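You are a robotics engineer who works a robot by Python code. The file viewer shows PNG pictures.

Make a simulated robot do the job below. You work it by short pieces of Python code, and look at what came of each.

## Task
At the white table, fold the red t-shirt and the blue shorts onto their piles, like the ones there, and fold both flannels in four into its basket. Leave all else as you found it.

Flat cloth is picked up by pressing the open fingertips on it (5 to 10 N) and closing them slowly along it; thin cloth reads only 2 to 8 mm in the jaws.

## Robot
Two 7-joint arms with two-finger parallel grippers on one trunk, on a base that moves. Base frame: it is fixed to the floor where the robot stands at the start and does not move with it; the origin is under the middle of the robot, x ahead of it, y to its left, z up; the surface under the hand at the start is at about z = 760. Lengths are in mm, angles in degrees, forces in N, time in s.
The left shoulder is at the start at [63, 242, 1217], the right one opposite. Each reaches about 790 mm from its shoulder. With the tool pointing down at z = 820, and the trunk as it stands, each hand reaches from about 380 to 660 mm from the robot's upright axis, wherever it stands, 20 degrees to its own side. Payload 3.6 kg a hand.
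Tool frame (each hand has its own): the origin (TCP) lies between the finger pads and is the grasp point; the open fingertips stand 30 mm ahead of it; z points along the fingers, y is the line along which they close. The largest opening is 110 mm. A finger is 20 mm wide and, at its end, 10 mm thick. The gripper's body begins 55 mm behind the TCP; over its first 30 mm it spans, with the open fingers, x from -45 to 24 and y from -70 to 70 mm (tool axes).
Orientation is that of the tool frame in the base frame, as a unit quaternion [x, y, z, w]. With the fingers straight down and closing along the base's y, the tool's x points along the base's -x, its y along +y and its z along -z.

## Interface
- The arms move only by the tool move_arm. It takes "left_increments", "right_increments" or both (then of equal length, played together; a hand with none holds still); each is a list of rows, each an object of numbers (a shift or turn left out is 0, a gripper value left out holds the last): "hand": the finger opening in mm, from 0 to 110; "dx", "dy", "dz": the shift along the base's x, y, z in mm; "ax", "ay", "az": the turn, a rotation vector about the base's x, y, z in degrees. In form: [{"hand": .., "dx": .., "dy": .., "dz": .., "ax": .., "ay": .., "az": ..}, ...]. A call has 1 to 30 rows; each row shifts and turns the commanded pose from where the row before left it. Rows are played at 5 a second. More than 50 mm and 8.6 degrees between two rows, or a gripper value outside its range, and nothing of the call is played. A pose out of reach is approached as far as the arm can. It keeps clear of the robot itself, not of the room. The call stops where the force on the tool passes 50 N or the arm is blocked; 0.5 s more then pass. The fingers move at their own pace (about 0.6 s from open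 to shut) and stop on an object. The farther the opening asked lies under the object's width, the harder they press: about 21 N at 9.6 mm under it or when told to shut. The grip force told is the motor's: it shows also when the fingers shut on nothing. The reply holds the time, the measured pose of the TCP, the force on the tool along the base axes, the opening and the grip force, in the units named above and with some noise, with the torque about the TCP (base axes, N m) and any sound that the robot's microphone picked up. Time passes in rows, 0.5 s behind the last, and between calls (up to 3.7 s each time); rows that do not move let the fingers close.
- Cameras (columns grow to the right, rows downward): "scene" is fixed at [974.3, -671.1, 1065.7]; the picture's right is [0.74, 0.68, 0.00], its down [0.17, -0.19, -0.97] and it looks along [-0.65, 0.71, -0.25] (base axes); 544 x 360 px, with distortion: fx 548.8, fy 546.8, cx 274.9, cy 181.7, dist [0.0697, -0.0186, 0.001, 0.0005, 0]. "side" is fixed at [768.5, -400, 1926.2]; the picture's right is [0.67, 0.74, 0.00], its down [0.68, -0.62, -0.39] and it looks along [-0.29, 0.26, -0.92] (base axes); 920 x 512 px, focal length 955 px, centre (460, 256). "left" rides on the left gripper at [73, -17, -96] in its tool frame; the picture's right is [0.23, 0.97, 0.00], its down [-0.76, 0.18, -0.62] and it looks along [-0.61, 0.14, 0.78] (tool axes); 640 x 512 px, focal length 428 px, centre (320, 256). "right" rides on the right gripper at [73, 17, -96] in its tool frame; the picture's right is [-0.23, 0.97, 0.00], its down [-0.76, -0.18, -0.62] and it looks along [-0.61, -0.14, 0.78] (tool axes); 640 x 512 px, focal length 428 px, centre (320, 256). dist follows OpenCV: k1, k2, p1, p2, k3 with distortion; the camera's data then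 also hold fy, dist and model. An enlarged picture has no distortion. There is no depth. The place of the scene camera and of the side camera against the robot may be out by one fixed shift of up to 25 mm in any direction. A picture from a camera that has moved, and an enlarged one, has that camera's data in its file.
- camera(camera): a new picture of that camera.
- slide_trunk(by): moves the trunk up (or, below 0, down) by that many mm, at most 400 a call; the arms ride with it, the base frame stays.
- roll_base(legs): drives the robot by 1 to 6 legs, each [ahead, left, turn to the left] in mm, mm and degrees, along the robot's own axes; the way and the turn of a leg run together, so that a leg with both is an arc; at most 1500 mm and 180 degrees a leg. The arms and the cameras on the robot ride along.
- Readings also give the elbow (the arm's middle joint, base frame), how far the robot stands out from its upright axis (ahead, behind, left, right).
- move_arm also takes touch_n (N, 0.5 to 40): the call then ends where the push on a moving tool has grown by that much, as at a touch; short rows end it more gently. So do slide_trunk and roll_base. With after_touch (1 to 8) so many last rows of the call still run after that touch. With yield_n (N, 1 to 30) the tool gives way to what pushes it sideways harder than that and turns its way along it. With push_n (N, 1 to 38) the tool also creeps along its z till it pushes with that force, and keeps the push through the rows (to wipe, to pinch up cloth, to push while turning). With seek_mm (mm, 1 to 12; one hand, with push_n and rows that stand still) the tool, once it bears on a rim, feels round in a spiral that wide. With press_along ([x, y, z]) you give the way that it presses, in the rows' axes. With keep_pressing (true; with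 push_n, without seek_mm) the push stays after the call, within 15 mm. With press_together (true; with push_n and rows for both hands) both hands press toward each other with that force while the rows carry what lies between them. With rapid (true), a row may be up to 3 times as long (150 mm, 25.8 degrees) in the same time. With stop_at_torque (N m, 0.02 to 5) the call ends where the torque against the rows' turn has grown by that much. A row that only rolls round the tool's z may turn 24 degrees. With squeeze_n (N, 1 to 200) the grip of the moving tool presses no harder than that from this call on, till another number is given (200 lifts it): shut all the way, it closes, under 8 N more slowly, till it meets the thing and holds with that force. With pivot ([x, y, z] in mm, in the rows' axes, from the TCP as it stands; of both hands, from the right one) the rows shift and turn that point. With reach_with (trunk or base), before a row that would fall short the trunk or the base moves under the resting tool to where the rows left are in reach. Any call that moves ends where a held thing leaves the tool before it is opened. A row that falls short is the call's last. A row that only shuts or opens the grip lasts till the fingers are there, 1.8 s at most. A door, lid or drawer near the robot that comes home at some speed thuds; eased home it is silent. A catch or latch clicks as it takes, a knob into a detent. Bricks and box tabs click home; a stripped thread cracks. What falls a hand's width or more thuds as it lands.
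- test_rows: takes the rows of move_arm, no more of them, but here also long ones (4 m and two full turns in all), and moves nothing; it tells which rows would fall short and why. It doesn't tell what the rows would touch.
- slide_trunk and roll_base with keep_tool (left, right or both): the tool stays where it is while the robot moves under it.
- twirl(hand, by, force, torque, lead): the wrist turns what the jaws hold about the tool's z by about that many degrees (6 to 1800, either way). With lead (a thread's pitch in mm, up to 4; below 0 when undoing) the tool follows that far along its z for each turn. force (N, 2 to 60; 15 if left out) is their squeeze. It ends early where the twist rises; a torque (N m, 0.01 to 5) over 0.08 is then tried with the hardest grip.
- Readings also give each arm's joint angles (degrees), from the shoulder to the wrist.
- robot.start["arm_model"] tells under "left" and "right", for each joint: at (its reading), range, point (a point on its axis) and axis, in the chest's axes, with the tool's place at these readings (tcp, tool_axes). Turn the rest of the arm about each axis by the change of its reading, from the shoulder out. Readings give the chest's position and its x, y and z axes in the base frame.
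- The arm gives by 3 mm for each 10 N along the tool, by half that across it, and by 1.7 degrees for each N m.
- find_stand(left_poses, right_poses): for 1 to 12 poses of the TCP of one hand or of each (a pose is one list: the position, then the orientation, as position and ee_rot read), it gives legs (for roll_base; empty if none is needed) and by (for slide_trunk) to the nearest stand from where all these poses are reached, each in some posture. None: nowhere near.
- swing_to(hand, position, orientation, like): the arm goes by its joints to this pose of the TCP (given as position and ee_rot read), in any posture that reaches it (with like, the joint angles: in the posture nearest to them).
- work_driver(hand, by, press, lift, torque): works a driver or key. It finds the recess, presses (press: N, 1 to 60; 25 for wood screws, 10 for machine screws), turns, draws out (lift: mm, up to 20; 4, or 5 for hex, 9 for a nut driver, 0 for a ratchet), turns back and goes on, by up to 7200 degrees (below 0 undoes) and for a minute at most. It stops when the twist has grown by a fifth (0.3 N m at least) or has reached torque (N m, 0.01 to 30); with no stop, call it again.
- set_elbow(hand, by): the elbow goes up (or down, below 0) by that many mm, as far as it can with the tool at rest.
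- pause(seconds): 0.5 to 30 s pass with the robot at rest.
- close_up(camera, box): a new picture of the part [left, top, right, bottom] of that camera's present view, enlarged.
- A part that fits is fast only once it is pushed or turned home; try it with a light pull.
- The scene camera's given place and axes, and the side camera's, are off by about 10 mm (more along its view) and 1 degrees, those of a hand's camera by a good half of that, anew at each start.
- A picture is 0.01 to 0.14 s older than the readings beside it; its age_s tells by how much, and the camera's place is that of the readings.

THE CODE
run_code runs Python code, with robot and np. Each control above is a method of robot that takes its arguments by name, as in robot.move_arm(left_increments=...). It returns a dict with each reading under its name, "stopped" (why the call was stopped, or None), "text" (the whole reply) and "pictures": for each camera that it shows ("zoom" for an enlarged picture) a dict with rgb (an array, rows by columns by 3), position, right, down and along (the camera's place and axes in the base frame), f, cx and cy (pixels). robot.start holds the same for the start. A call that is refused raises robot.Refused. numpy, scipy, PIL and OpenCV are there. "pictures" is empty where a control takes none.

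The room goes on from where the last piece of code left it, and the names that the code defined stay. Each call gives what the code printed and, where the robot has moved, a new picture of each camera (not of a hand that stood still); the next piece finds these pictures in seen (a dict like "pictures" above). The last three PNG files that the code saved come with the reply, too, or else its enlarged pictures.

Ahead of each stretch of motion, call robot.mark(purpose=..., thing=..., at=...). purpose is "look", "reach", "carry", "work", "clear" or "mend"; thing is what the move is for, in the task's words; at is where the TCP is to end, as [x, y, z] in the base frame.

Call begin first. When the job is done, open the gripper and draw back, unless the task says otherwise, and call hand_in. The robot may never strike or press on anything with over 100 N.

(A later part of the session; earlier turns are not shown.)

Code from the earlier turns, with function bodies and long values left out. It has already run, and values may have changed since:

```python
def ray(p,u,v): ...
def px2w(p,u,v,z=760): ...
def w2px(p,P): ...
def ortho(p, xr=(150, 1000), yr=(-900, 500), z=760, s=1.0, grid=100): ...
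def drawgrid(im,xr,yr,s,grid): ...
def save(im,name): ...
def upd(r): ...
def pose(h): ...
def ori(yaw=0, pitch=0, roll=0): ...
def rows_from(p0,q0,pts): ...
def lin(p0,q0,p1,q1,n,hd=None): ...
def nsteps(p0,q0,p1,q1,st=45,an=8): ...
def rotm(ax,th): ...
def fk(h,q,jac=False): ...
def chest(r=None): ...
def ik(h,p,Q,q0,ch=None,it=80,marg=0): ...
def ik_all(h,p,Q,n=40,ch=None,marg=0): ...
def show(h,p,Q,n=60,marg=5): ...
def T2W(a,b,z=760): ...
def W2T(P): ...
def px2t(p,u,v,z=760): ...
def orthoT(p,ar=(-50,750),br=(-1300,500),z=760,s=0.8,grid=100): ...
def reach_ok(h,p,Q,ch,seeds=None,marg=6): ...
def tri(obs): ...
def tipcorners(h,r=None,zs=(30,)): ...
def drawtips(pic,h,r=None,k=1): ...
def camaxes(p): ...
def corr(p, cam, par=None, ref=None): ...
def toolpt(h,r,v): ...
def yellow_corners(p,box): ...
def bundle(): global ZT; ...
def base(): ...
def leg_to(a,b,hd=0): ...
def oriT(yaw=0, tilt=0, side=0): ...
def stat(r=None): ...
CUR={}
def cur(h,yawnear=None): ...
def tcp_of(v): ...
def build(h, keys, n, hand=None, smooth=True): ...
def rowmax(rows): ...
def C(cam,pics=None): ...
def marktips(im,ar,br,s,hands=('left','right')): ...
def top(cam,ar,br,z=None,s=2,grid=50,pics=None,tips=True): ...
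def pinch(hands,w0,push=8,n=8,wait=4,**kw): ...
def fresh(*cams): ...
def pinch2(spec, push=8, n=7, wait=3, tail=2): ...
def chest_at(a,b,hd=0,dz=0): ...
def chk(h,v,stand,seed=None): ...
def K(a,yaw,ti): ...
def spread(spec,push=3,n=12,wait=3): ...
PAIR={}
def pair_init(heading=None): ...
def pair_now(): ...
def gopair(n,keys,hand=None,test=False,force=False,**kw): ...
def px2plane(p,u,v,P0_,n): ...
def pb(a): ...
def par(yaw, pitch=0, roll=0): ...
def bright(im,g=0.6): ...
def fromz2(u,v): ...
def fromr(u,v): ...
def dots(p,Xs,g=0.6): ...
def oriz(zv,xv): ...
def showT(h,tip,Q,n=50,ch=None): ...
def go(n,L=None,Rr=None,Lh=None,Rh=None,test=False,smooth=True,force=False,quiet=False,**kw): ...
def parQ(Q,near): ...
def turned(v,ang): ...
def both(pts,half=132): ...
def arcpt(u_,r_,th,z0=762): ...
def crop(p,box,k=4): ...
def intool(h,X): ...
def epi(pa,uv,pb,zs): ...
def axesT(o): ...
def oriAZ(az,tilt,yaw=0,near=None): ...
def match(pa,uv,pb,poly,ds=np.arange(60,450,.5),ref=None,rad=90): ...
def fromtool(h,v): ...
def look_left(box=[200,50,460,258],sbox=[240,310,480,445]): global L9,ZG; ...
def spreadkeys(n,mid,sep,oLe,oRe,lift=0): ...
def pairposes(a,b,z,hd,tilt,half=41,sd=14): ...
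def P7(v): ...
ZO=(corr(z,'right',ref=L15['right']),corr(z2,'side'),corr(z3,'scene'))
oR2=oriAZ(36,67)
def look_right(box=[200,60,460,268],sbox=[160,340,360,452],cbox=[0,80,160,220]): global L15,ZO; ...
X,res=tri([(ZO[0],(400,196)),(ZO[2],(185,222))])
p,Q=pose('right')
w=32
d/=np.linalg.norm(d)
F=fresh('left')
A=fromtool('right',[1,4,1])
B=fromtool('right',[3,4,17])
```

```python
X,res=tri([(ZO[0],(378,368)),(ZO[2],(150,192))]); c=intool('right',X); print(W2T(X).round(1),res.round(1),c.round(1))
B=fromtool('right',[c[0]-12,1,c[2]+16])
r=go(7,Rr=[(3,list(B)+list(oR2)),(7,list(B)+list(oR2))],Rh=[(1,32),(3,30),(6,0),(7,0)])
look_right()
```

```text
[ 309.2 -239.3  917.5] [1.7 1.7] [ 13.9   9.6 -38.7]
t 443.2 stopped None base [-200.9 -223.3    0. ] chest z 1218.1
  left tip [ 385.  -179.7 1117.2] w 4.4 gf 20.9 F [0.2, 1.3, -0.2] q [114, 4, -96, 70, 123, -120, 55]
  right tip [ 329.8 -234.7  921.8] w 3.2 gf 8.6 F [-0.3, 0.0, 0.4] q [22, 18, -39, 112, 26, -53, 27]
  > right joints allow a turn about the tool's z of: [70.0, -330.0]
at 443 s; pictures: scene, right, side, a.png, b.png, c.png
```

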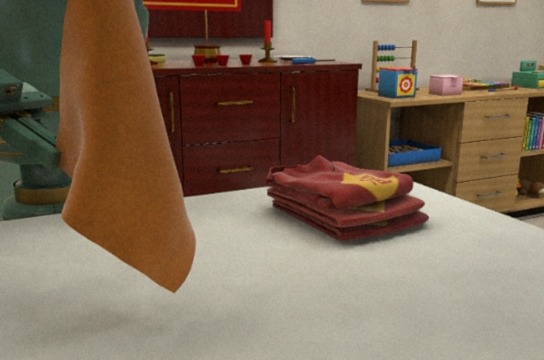

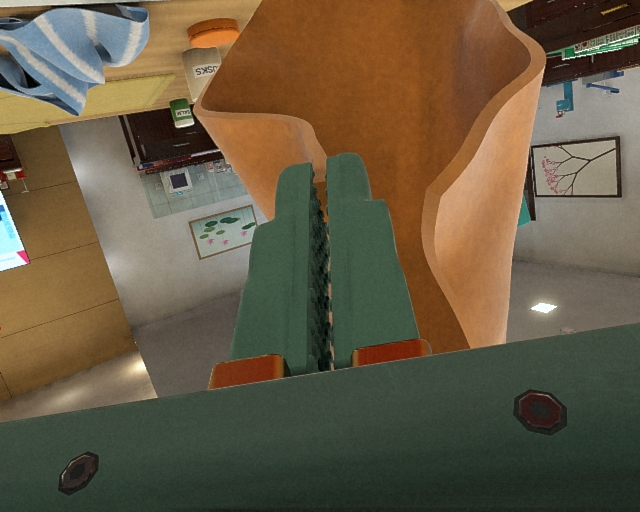

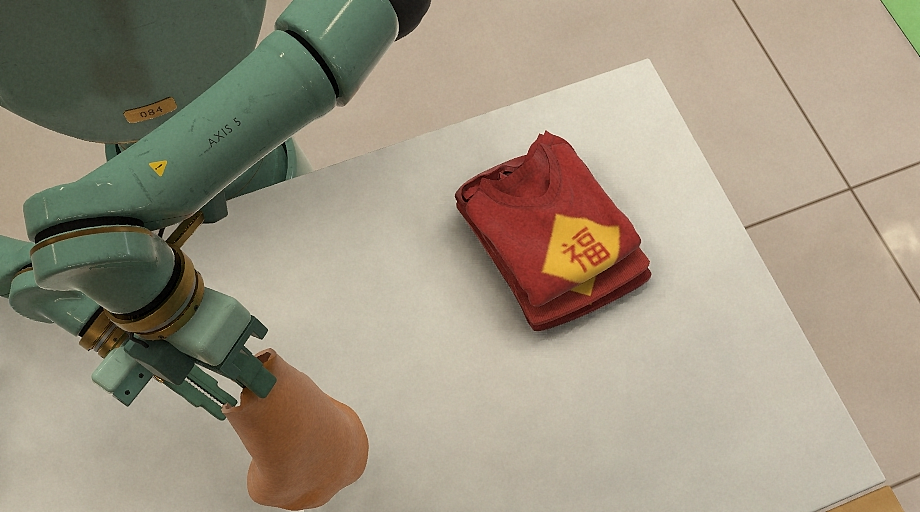

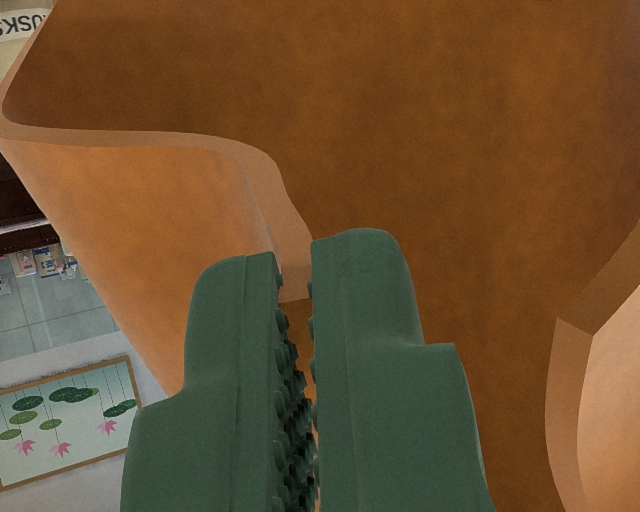

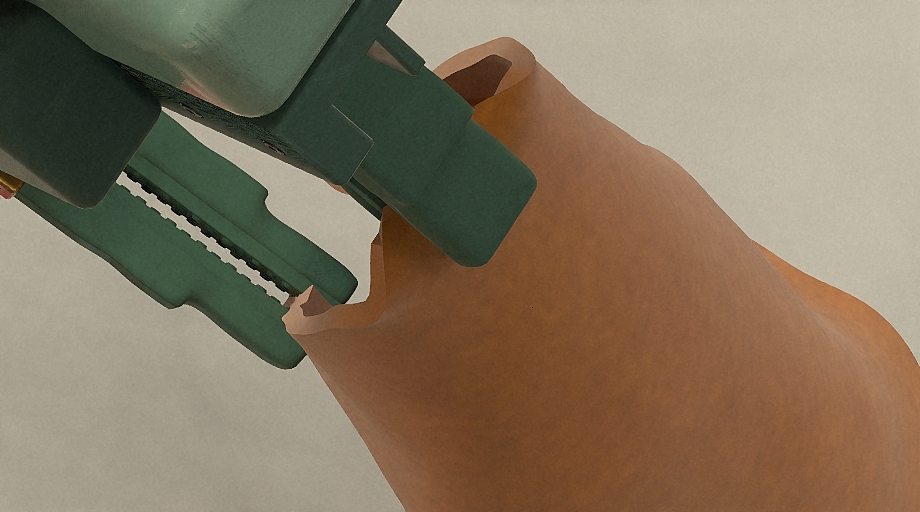

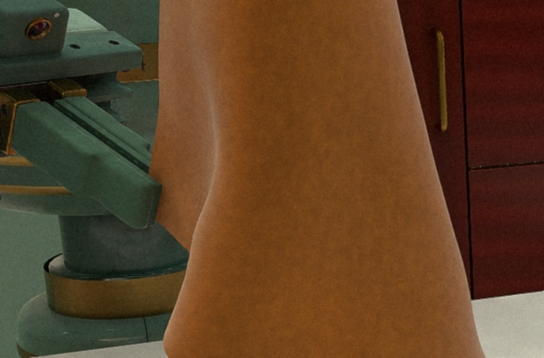

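```python
KL,KR=spreadkeys(16,[258,-205,1040],214,[-90,26,-22],[90,26,0],lift=20)
for i,(k1,k2) in enumerate(zip(KL,KR)):
    u=(i+1)/16; k1[1][2]-=6*u; k2[1][2]+=6*u
robot.mark(purpose='work',thing='orange flannel',at=T2W(245,-312,1073).tolist())
r=go(16,L=KL,Rr=KR)
```

```text
t 446.9 stopped None base [-200.9 -223.3    0. ] chest z 1218.5
  left tip [ 257.6  -97.9 1033.3] w 4.4 gf 21.4 F [0.1, -0.2, -0.4] q [82, 54, -73, 131, 92, -85, 7]
  right tip [ 258.2 -312.7 1046. ] w 3.2 gf 8.8 F [-0.1, -0.1, 0.1] q [80, 27, -67, 124, 113, -142, 48]
  > left joints allow a turn about the tool's z of: [180.0, -160.0] | right joints allow a turn about the tool's z of: [130.0, -230.0]
at 447 s; pictures: scene, right, left, side
```

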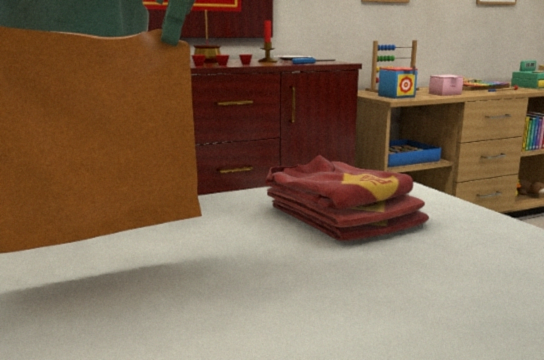

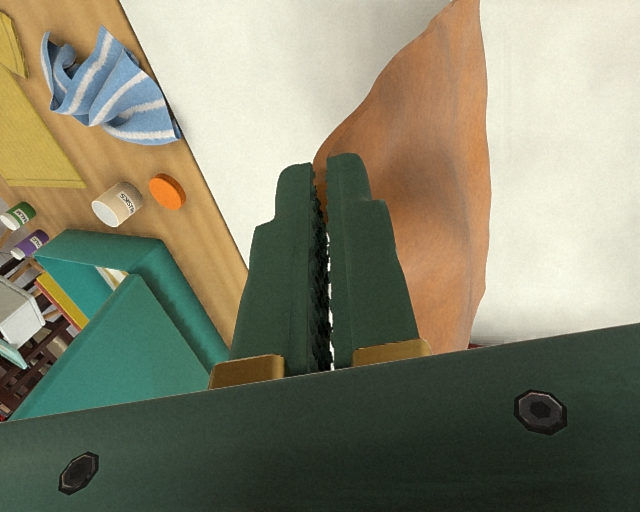

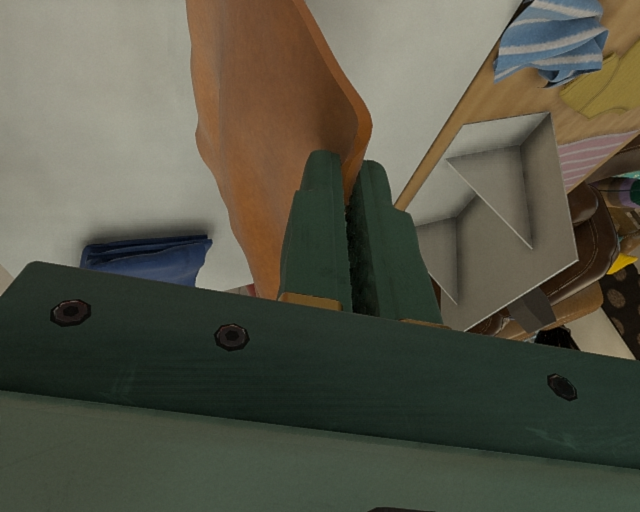

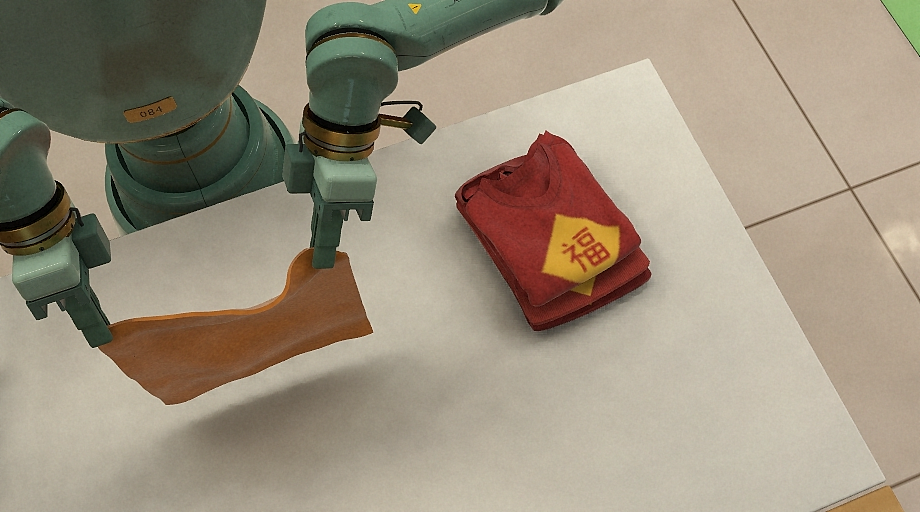

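```python
F=fresh('side','scene','left','right')
sd=C('side',F); sc=C('scene',F)
z2=robot.close_up(camera='side',box=[70,225,410,415])['pictures']['zoom']; save(z2['rgb'],'b.png'); z2=corr(z2,'side')
z=robot.close_up(camera='scene',box=[0,0,330,260])['pictures']['zoom']; save(z['rgb'],'a.png'); z=corr(z,'scene')
X,res=tri([(sd,(373,332)),(sc,(202,216))]); print(W2T(X).round(1),res.round(1)); zb=X[2]
print([W2T(px2w(sd,167,404,zz)).round(1) for zz in (zb-10,zb,zb+10)])
X,res=tri([(sd,(347,254)),(sc,(189,43))]); print('topL',W2T(X).round(1),res.round(1))
for uv in ((100,237),(50,246),(5,252)):
    print('bot',uv,match(sc,uv,sd,[(167,404),(190,400),(225,385),(260,372),(290,358),(330,345),(373,332)],ds=np.arange(400,1200,1.),ref=[250,-200,800],rad=200))
for uv in ((160,29),(130,37),(100,37),(50,30),(5,27)):
    print('top',uv,match(sc,uv,sd,[(110,325),(150,317),(200,313),(250,310),(280,297),(290,270),(300,252),(312,249)],ds=np.arange(400,1200,1.),ref=[262,-188,1040],rad=170))
```

```text
[263.4 -64.1 809.4] [0.4 0.4]
[array([ 255.8, -318.5,  799.4]), array([ 259.3, -316.5,  809.4]), array([ 262.9, -314.5,  819.4])]
topL [ 256.2  -69.9 1035. ] [1. 1.]
bot (100, 237) (array([ 257., -195.,  799.]), np.float64(0.3))
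bot (50, 246) (array([ 258., -253.,  798.]), np.float64(0.1))
bot (5, 252) (array([ 259., -300.,  799.]), np.float64(0.2))
top (160, 29) (array([ 246., -104., 1051.]), np.float64(0.1))
top (130, 37) (array([ 279., -147., 1042.]), np.float64(0.2))
top (100, 37) (array([ 279., -180., 1042.]), np.float64(0.2))
top (50, 30) (array([ 266., -229., 1048.]), np.float64(0.3))
top (5, 27) (array([ 256., -271., 1051.]), np.float64(0.4))
at 449 s; pictures: b.png, a.png
```

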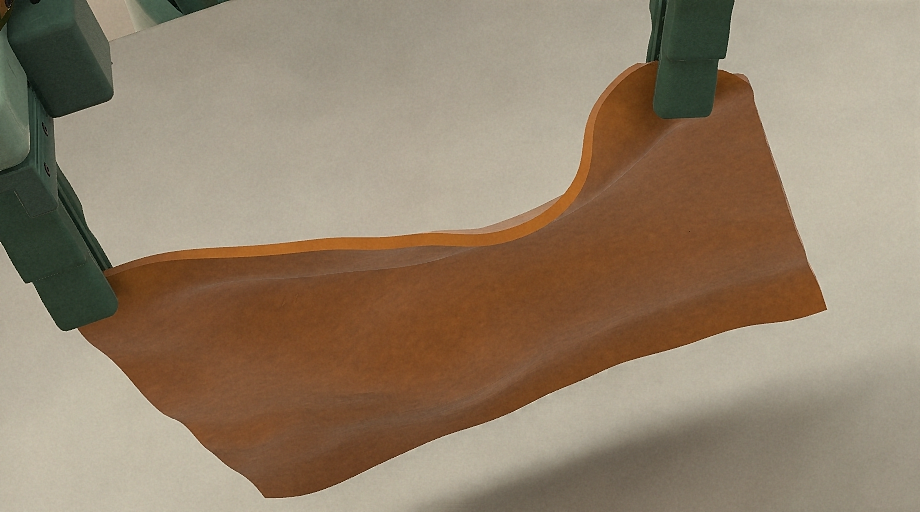

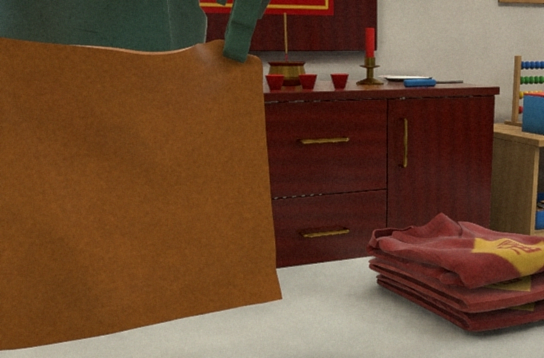

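```python
def okeys(pts):
    KL=[];KR=[]
    for t,a,z,ti,da,dz in pts:
        KL.append((t,[a+da,-95.5,z-dz,-90,min(ti,46),-36])); KR.append((t,[a,-314,z,90,ti,0]))
    return KL,KR
KL,KR=okeys([(3,256,1012,26,0,16),(7,320,948,26,0,16),(12,391,884,32,0,16)])
robot.mark(purpose='work',thing='orange flannel',at=T2W(375,-314,909).tolist())
r=go(12,L=KL,Rr=KR)
F=fresh('side','left','right')
save(top('side',(200,450),(-370,-20),z=760,s=3,pics=F),'a.png')
```

```text
t 452.3 stopped None base [-200.9 -223.3    0. ] chest z 1218.2
  left tip [391.8 -95.8 867.3] w 4.4 gf 21.2 F [-0.2, -0.7, -0.6] q [59, 42, -69, 87, 88, -44, -55]
  right tip [ 391.  -314.2  883.7] w 3.2 gf 8.4 F [-0.9, 0.5, 0.0] q [57, 20, -61, 92, 57, -101, -2]
  > left joints allow a turn about the tool's z of: [110.0, -220.0] | right joints allow a turn about the tool's z of: [180.0, -190.0]
at 453 s; pictures: scene, right, left, side, a.png
```

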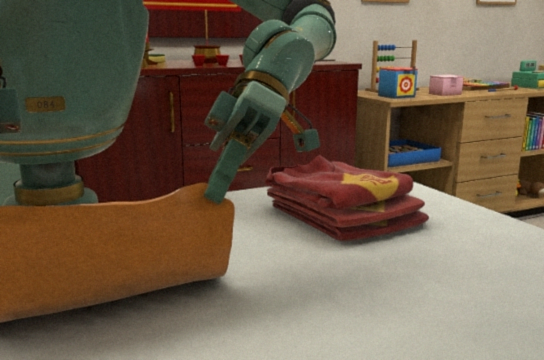

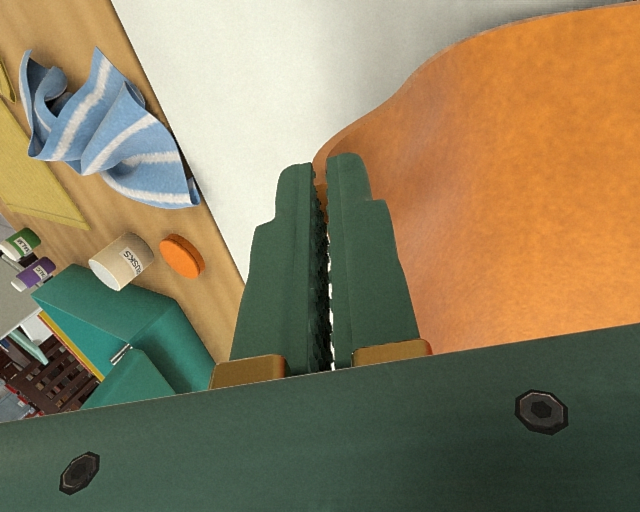

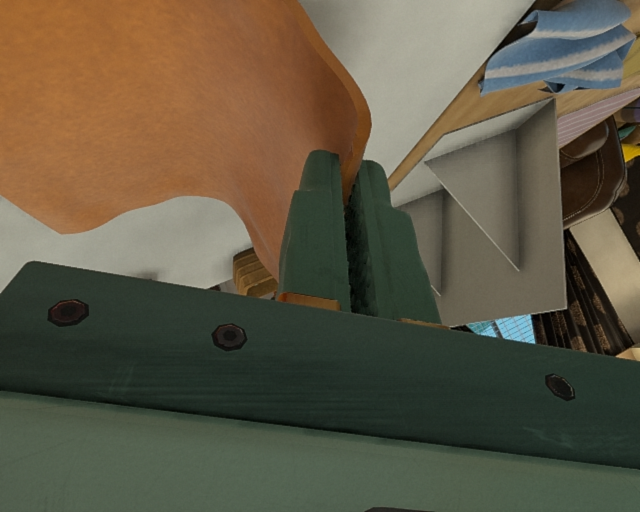

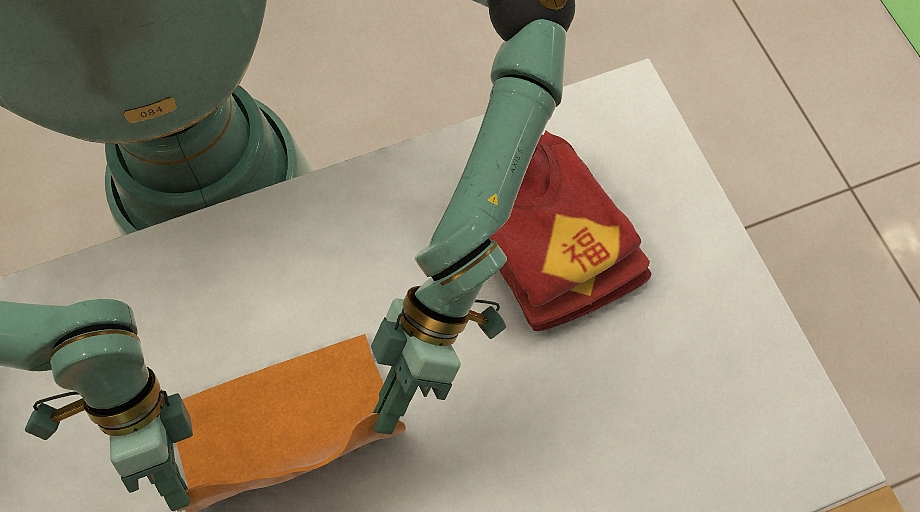

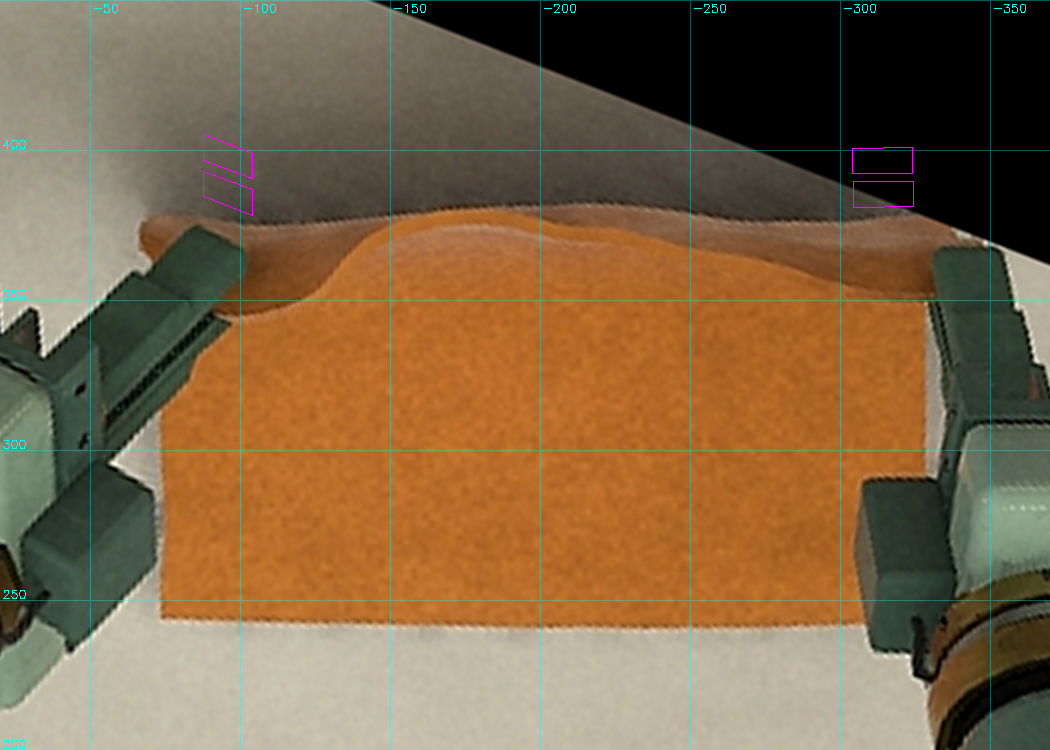

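```python
KL=[(2,[372,-96,864,-90,36,-36]),(5,[340,-97,844,-90,40,-36]),(9,[299,-98,812,-90,45,-36]),(12,[280,-98,789,-90,47,-36])]
KR=[(2,[371,-315,880,90,36,0]),(5,[337,-316,859,90,42,0]),(9,[289,-317,821,90,50,0]),(12,[267,-318,791,90,54,0])]
robot.mark(purpose='work',thing='orange flannel',at=T2W(243,-318,809).tolist())
r=go(12,L=KL,Rr=KR)
F=fresh('side','left','right')
save(top('side',(200,450),(-370,-20),z=764,s=3,pics=F),'a.png')
```

```text
t 455.6 stopped None base [-200.9 -223.3    0. ] chest z 1218.2
  left tip [279.  -98.6 789.6] w 4.4 gf 21.3 F [0.1, -0.7, -0.1] q [26, 47, -58, 104, 36, -23, -42]
  right tip [ 267.1 -317.7  792.2] w 3.2 gf 8.1 F [-0.8, 0.6, 0.4] q [34, 29, -78, 109, 6, -90, 20]
  > left joints allow a turn about the tool's z of: [260.0, -270.0] | right joints allow a turn about the tool's z of: [180.0, -260.0]
at 456 s; pictures: scene, right, left, side, a.png
```

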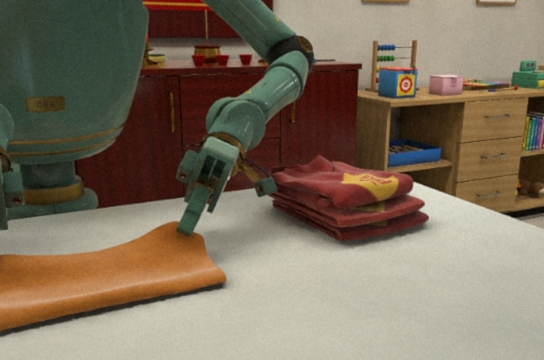

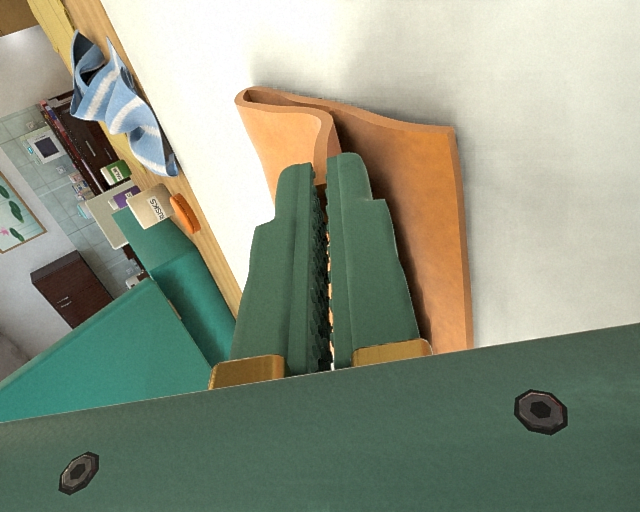

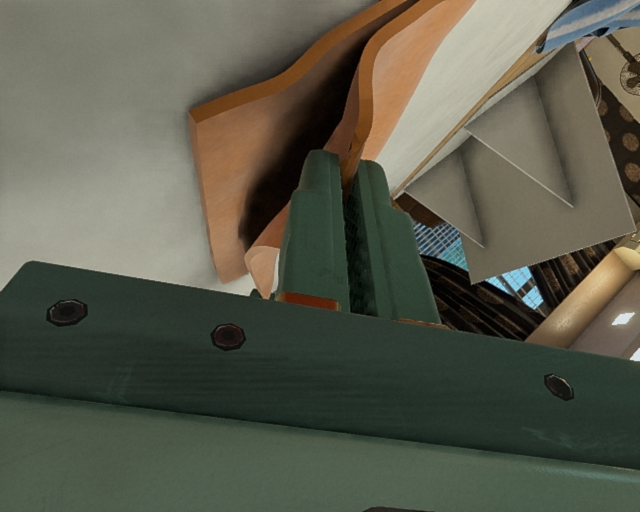

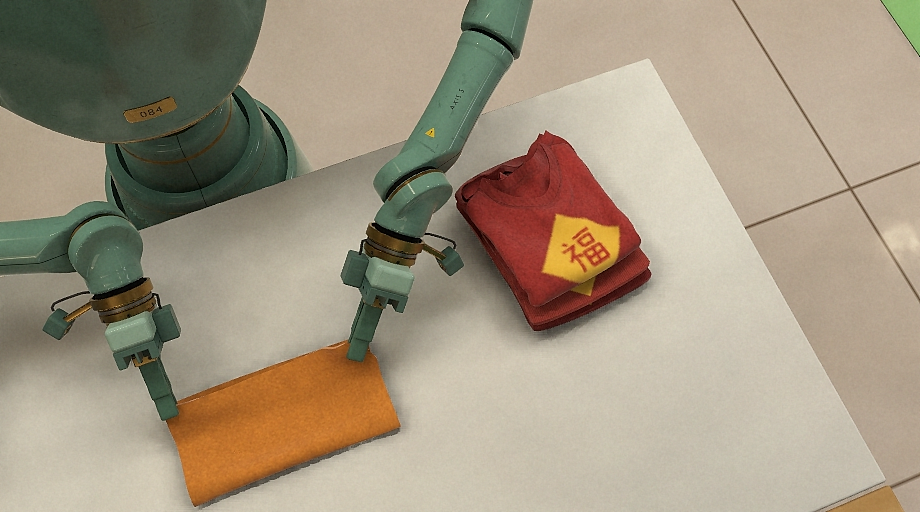

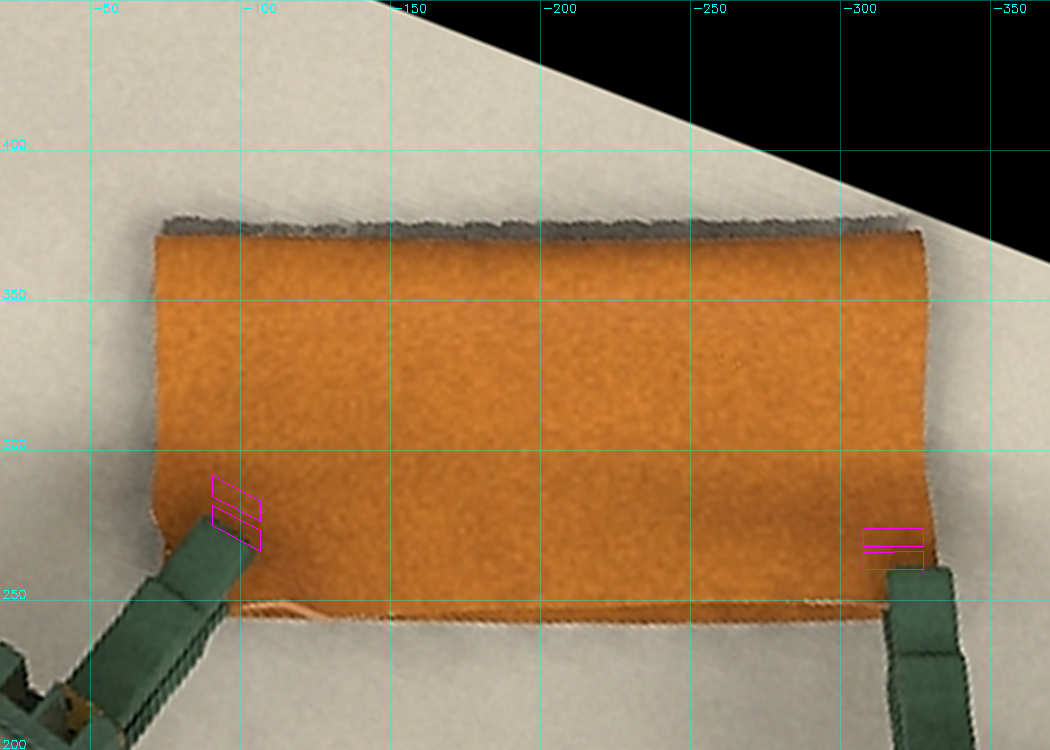

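```python
robot.mark(purpose='clear',thing='orange flannel',at=T2W(220,-310,872).tolist())
kl=[(3,[272,-98,784,-90,47,-36]),(5,[272,-98,786,-90,47,-36]),(8,[246,-80,797,-90,47,-34]),(12,[245,-88,855,-98,36,-18])]
kr=[(3,[256,-318,777,90,56,0]),(5,[256,-318,778,90,56,0]),(8,[232,-318,788,90,55,0]),(12,[238,-310,850,82,40,0])]
r=go(12,L=kl,Rr=kr,Lh=[(1,0),(3,0),(4,20),(5,24),(8,24),(12,40)],Rh=[(1,0),(3,0),(4,14),(8,14),(12,40)])
F=fresh('side'); save(top('side',(200,450),(-370,-20),z=764,s=3,pics=F),'a.png')
```

```text
t 459.5 stopped None base [-200.9 -223.3    0. ] chest z 1218.2
  left tip [245.4 -87.5 855.5] w 39.6 gf 0.0 F [-0.1, -0.1, -0.2] q [26, 44, -50, 127, 44, -78, -19]
  right tip [ 237.5 -309.9  848.8] w 40.4 gf 0.1 F [-0.5, 0.7, -0.1] q [30, 24, -62, 122, 33, -114, 20]
  > left joints allow a turn about the tool's z of: [220.0, -170.0] | right joints allow a turn about the tool's z of: [120.0, -260.0]
at 460 s; pictures: scene, right, left, side, a.png
```

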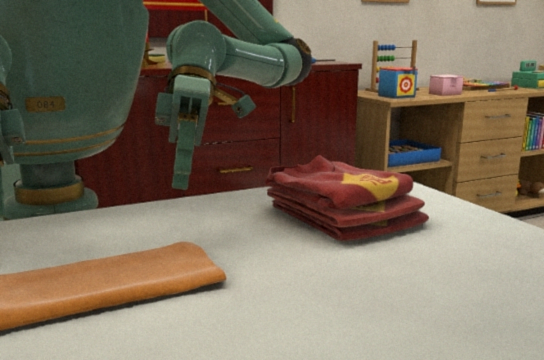

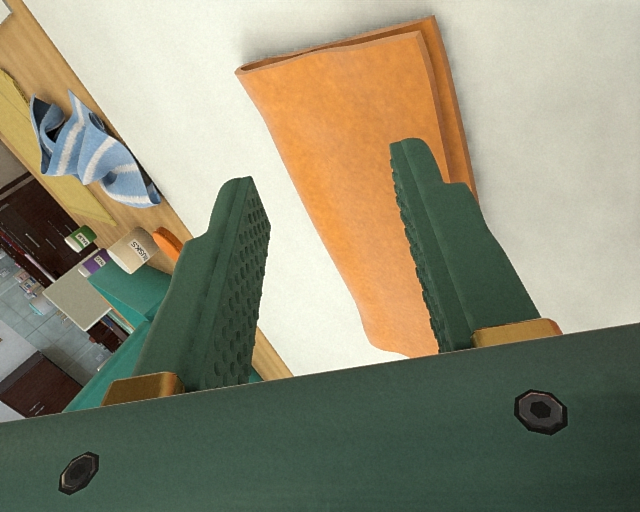

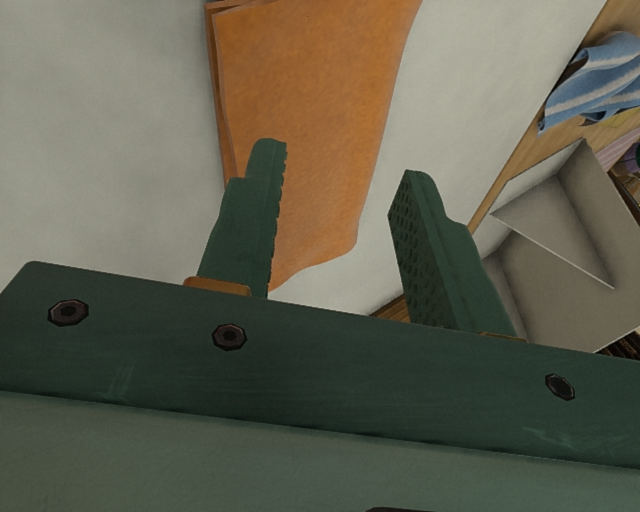

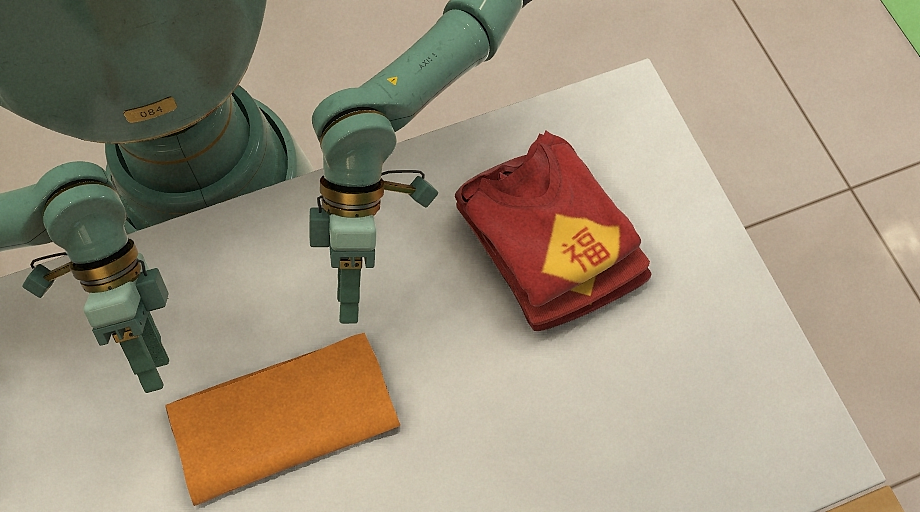

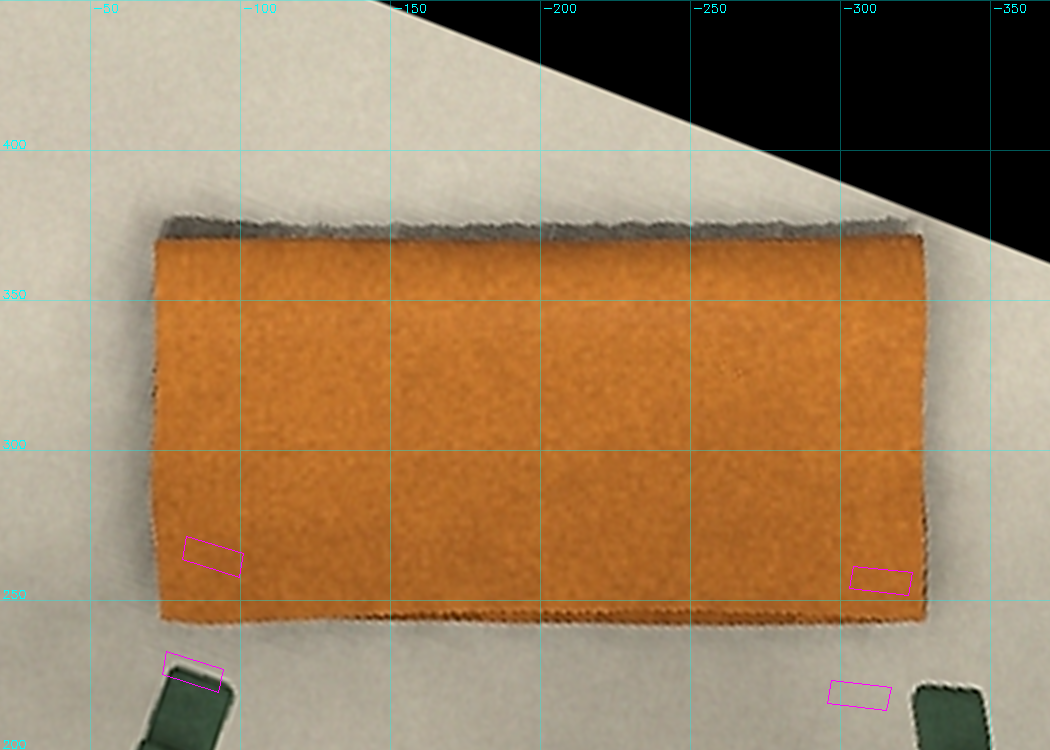

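```python
robot.mark(purpose='reach',thing='orange flannel',at=T2W(311,-208,800).tolist())
r=upd(robot.roll_base(legs=[leg_to(-198,-272,-10)])); stat()
CUR['left']=cur('left',-108); CUR['right']=cur('right',72)
bc=-207.5
kl=[(7,[340,bc+23,850,-155,8,0]),(12,[360,bc,810,-180,-9,0]),(15,[355,bc,771,-180,-9,0])]
kr=[(7,[235,bc-87,850,28,26,0]),(12,[257,bc-3,812,0,15,0]),(15,[268,bc,772,0,15,0])]
r=go(15,L=kl,Rr=kr,Lh=[(1,40),(8,54)],Rh=[(1,40),(8,54)])
F=fresh('side','left','right')
save(np.hstack([top('left',(200,420),(-350,-60),z=765,s=2,pics=F),top('right',(200,420),(-350,-60),z=765,s=2,pics=F)]),'a.png')
```

```text
t 460.7 stopped None base [-196.9 -273.4  -10.2] chest z 1218.1
  left tip [ 265.4 -213.9  855.1] w 39.6 gf 0.0 F [0.2, -0.1, -0.4] q [26, 44, -50, 127, 44, -78, -19]
  right tip [ 219.2 -431.8  849.1] w 40.4 gf 0.0 F [-0.5, 0.7, 0.4] q [30, 24, -62, 122, 33, -114, 20]
t 465.5 stopped None base [-196.9 -273.5  -10.3] chest z 1218.9
  left tip [ 354.8 -208.4  771.5] w 52.8 gf 0.1 F [0.0, 0.4, -0.1] q [59, 15, -59, 56, 92, -110, -102]
  right tip [ 268.3 -208.1  772. ] w 54.4 gf 0.1 F [0.0, 0.4, 0.8] q [55, -15, -80, 60, 60, -96, 93]
  > left joints allow a turn about the tool's z of: [70.0, -270.0] | right joints allow a turn about the tool's z of: [80.0, -270.0]
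at 466 s; pictures: scene, right, left, side, a.png
```

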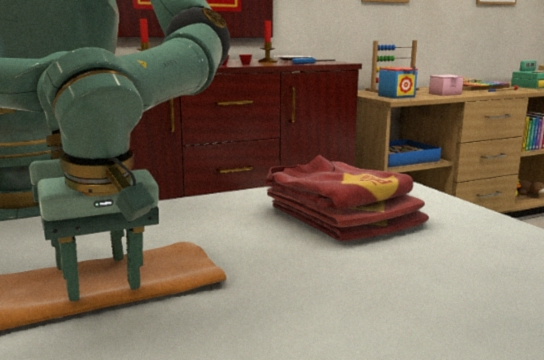

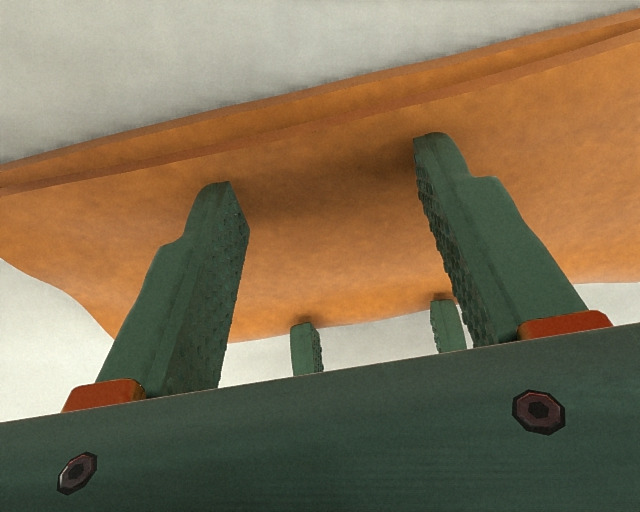

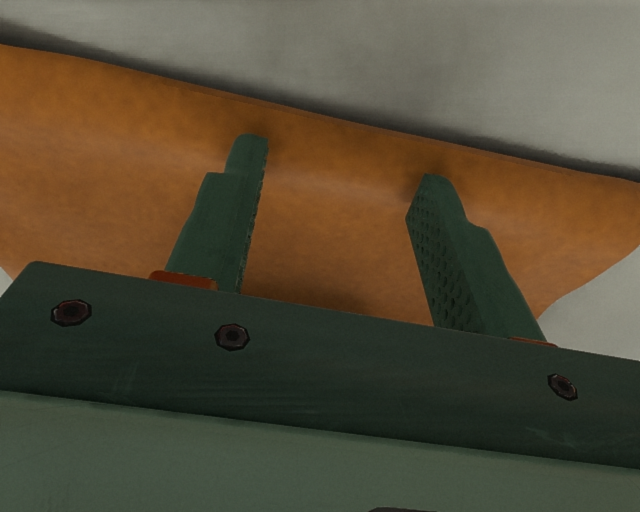

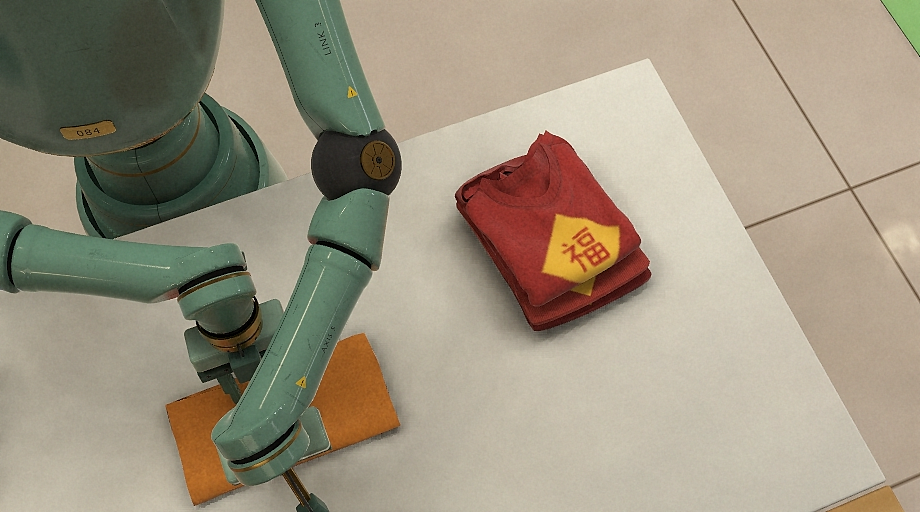

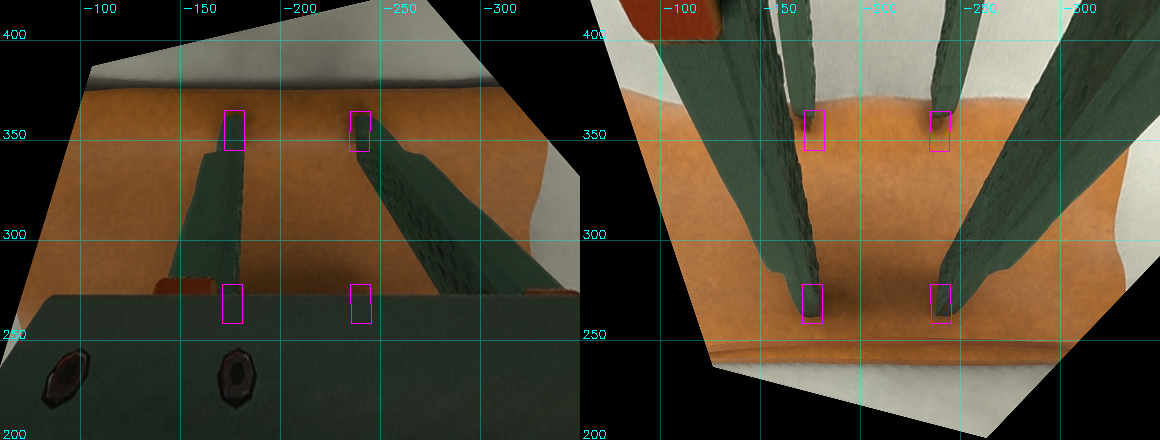

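```python
r=pinch2({'left':(53,(0,0)),'right':(54,(0,0))},push=8,n=8,wait=5)
```

```text
t 469.4 stopped None base [-196.9 -273.5  -10.3] chest z 1218.9
  left tip [ 353.1 -208.   761.2] w 8.8 gf 16.8 F [0.2, 0.7, 7.3] q [58, 15, -59, 55, 90, -108, -104]
  right tip [ 269.6 -207.3  766.7] w 12.0 gf 20.0 F [-0.6, 1.4, 8.1] q [54, -16, -80, 58, 59, -94, 92]
  > left joints allow a turn about the tool's z of: [60.0, -270.0] | right joints allow a turn about the tool's z of: [80.0, -270.0]
at 469 s; pictures: scene, right, left, side
```

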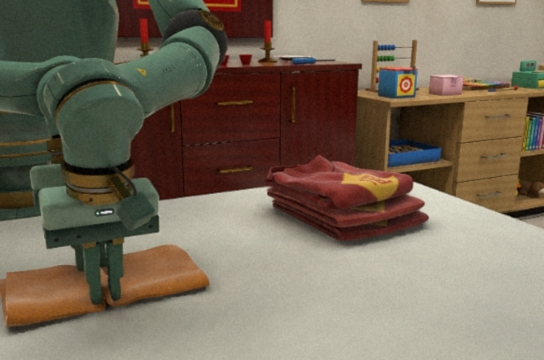

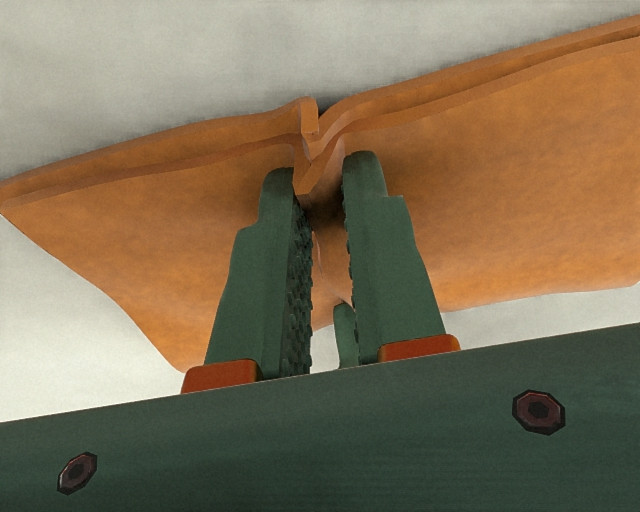

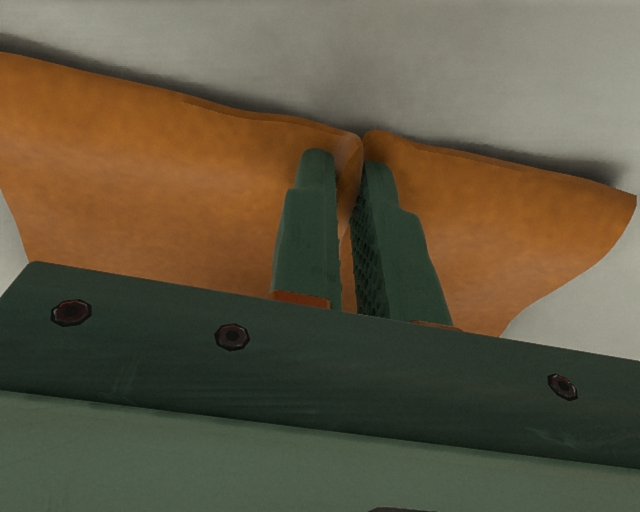

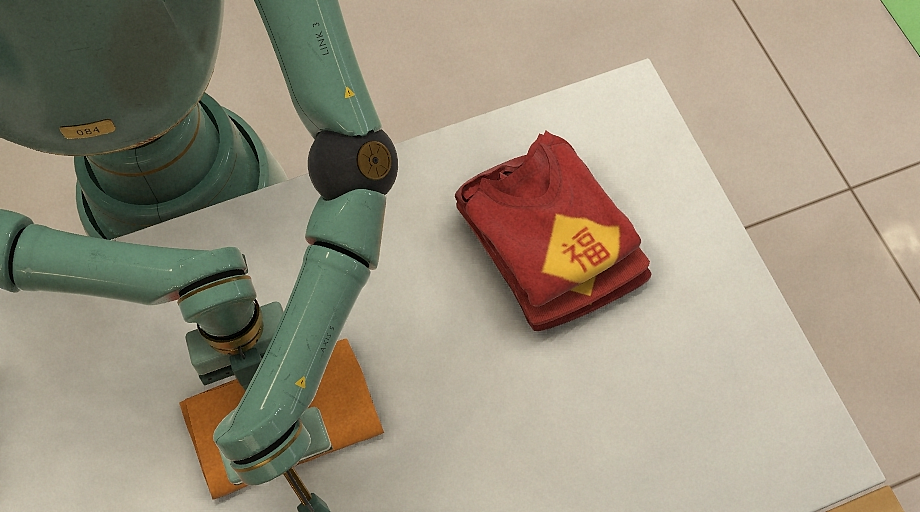

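```python
v=pair_init(-90); print(v.round(1))
for h,s in (('left',1),('right',-1)):
    o=PAIR[h][0].copy(); o[1]-=s*0.8; PAIR[h]=(o,PAIR[h][1])
CUR['left']=cur('left',-180); CUR['right']=cur('right',0)
keys=[(3,[311,-208,845,-90,0]),(6,[314,-217,925,-78,2]),(20,[392,-378,975,0,24])]
robot.mark(purpose='carry',thing='orange flannel',at=T2W(385,-700,1003).tolist())
r=gopair(20,keys)
if r is not None and not r['stopped']:
    r=upd(robot.roll_base(legs=[leg_to(-180,-552,-13)])); stat()
    CUR['left']=cur('left',-93); CUR['right']=cur('right',87); print(pair_now().round(1))
```

```text
[ 311.3 -207.6  764.   -90.     0. ]
t 473.8 stopped None base [-196.9 -273.5  -10.2] chest z 1218.7
  left tip [ 393.  -338.7  969.1] w 8.0 gf 15.4 F [-1.0, -3.8, -0.3] q [74, 16, -67, 88, 80, -107, 14]
  right tip [ 391.1 -419.4  974.2] w 8.4 gf 21.0 F [1.5, 4.3, 0.0] q [65, 16, -49, 84, 82, -103, -22]
  > left joints allow a turn about the tool's z of: [180.0, -160.0] | right joints allow a turn about the tool's z of: [220.0, -150.0]
t 476.3 stopped None base [-175.9 -550.1  -13. ] chest z 1218.5
  left tip [ 405.7 -645.8  969.3] w 8.0 gf 16.1 F [-1.1, -3.3, -0.1] q [74, 16, -67, 88, 80, -107, 14]
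  right tip [ 399.9 -726.2  974.4] w 8.4 gf 20.9 F [0.8, 3.7, 0.1] q [65, 16, -49, 84, 83, -103, -22]
[ 402.8 -686.   971.9   -2.6   24.5]
at 476 s; pictures: scene, right, left, side
```

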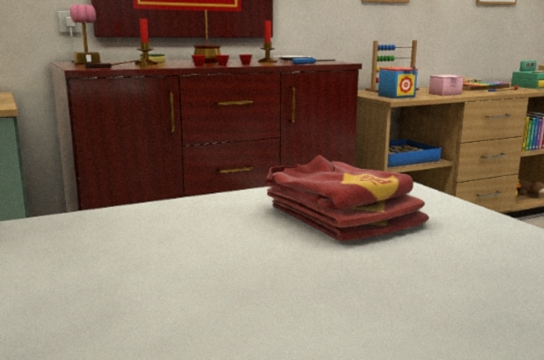

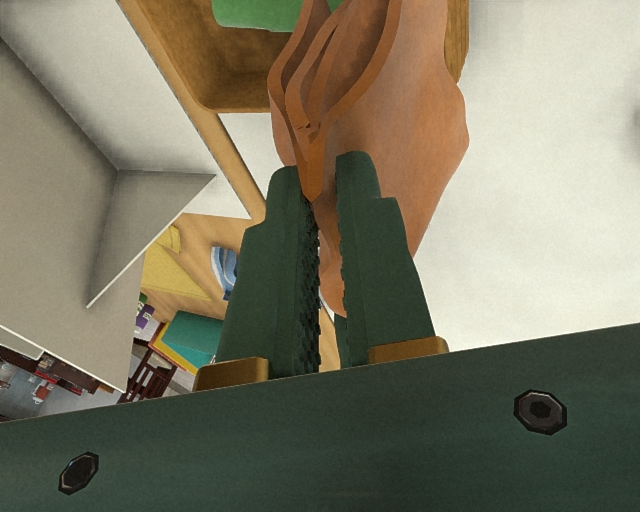

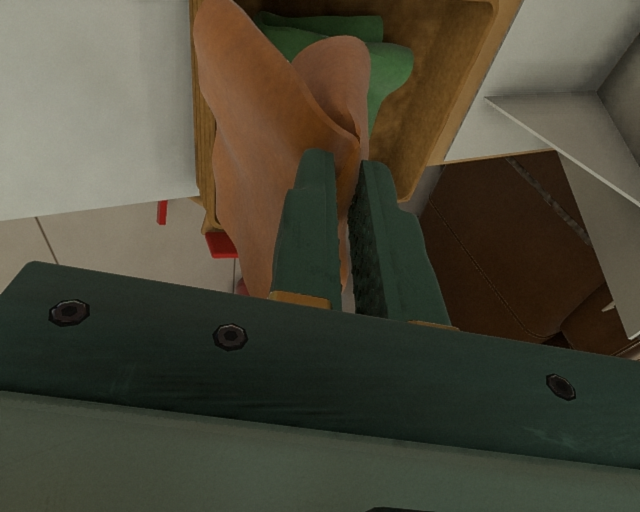

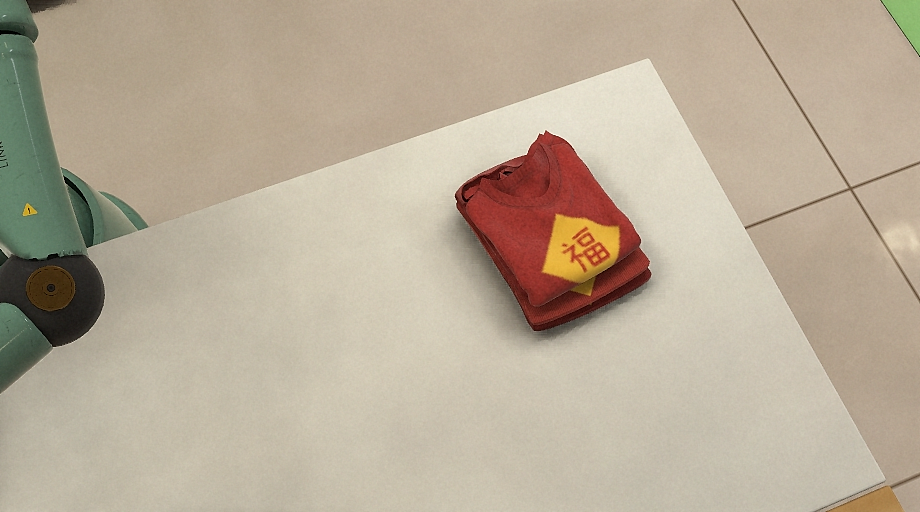

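```python
L16=fresh('left','right')
keys=[(7,[548,-732,955,-4,52]),(9,[562,-732,916,-4,58]),(11,[549,-732,887,-4,55]),(16,[492,-733,848,-3,44]),(21,[439,-733,813,-2,32])]
robot.mark(purpose='carry',thing='orange flannel',at=T2W(423,-733,838).tolist())
r=gopair(21,keys)
```

```text
t 482.3 stopped None base [-175.9 -550.2  -13. ] chest z 1218.9
  left tip [ 441.9 -692.9  811. ] w 8.0 gf 15.4 F [-0.6, -2.4, 0.2] q [63, 2, -74, 57, 47, -73, -1]
  right tip [ 435.5 -773.5  815.2] w 7.6 gf 19.3 F [0.6, 2.5, 0.5] q [53, 15, -50, 64, 63, -65, -56]
  > left joints allow a turn about the tool's z of: [190.0, -200.0] | right joints allow a turn about the tool's z of: [260.0, -120.0]
at 482 s; pictures: scene, right, left, side
```

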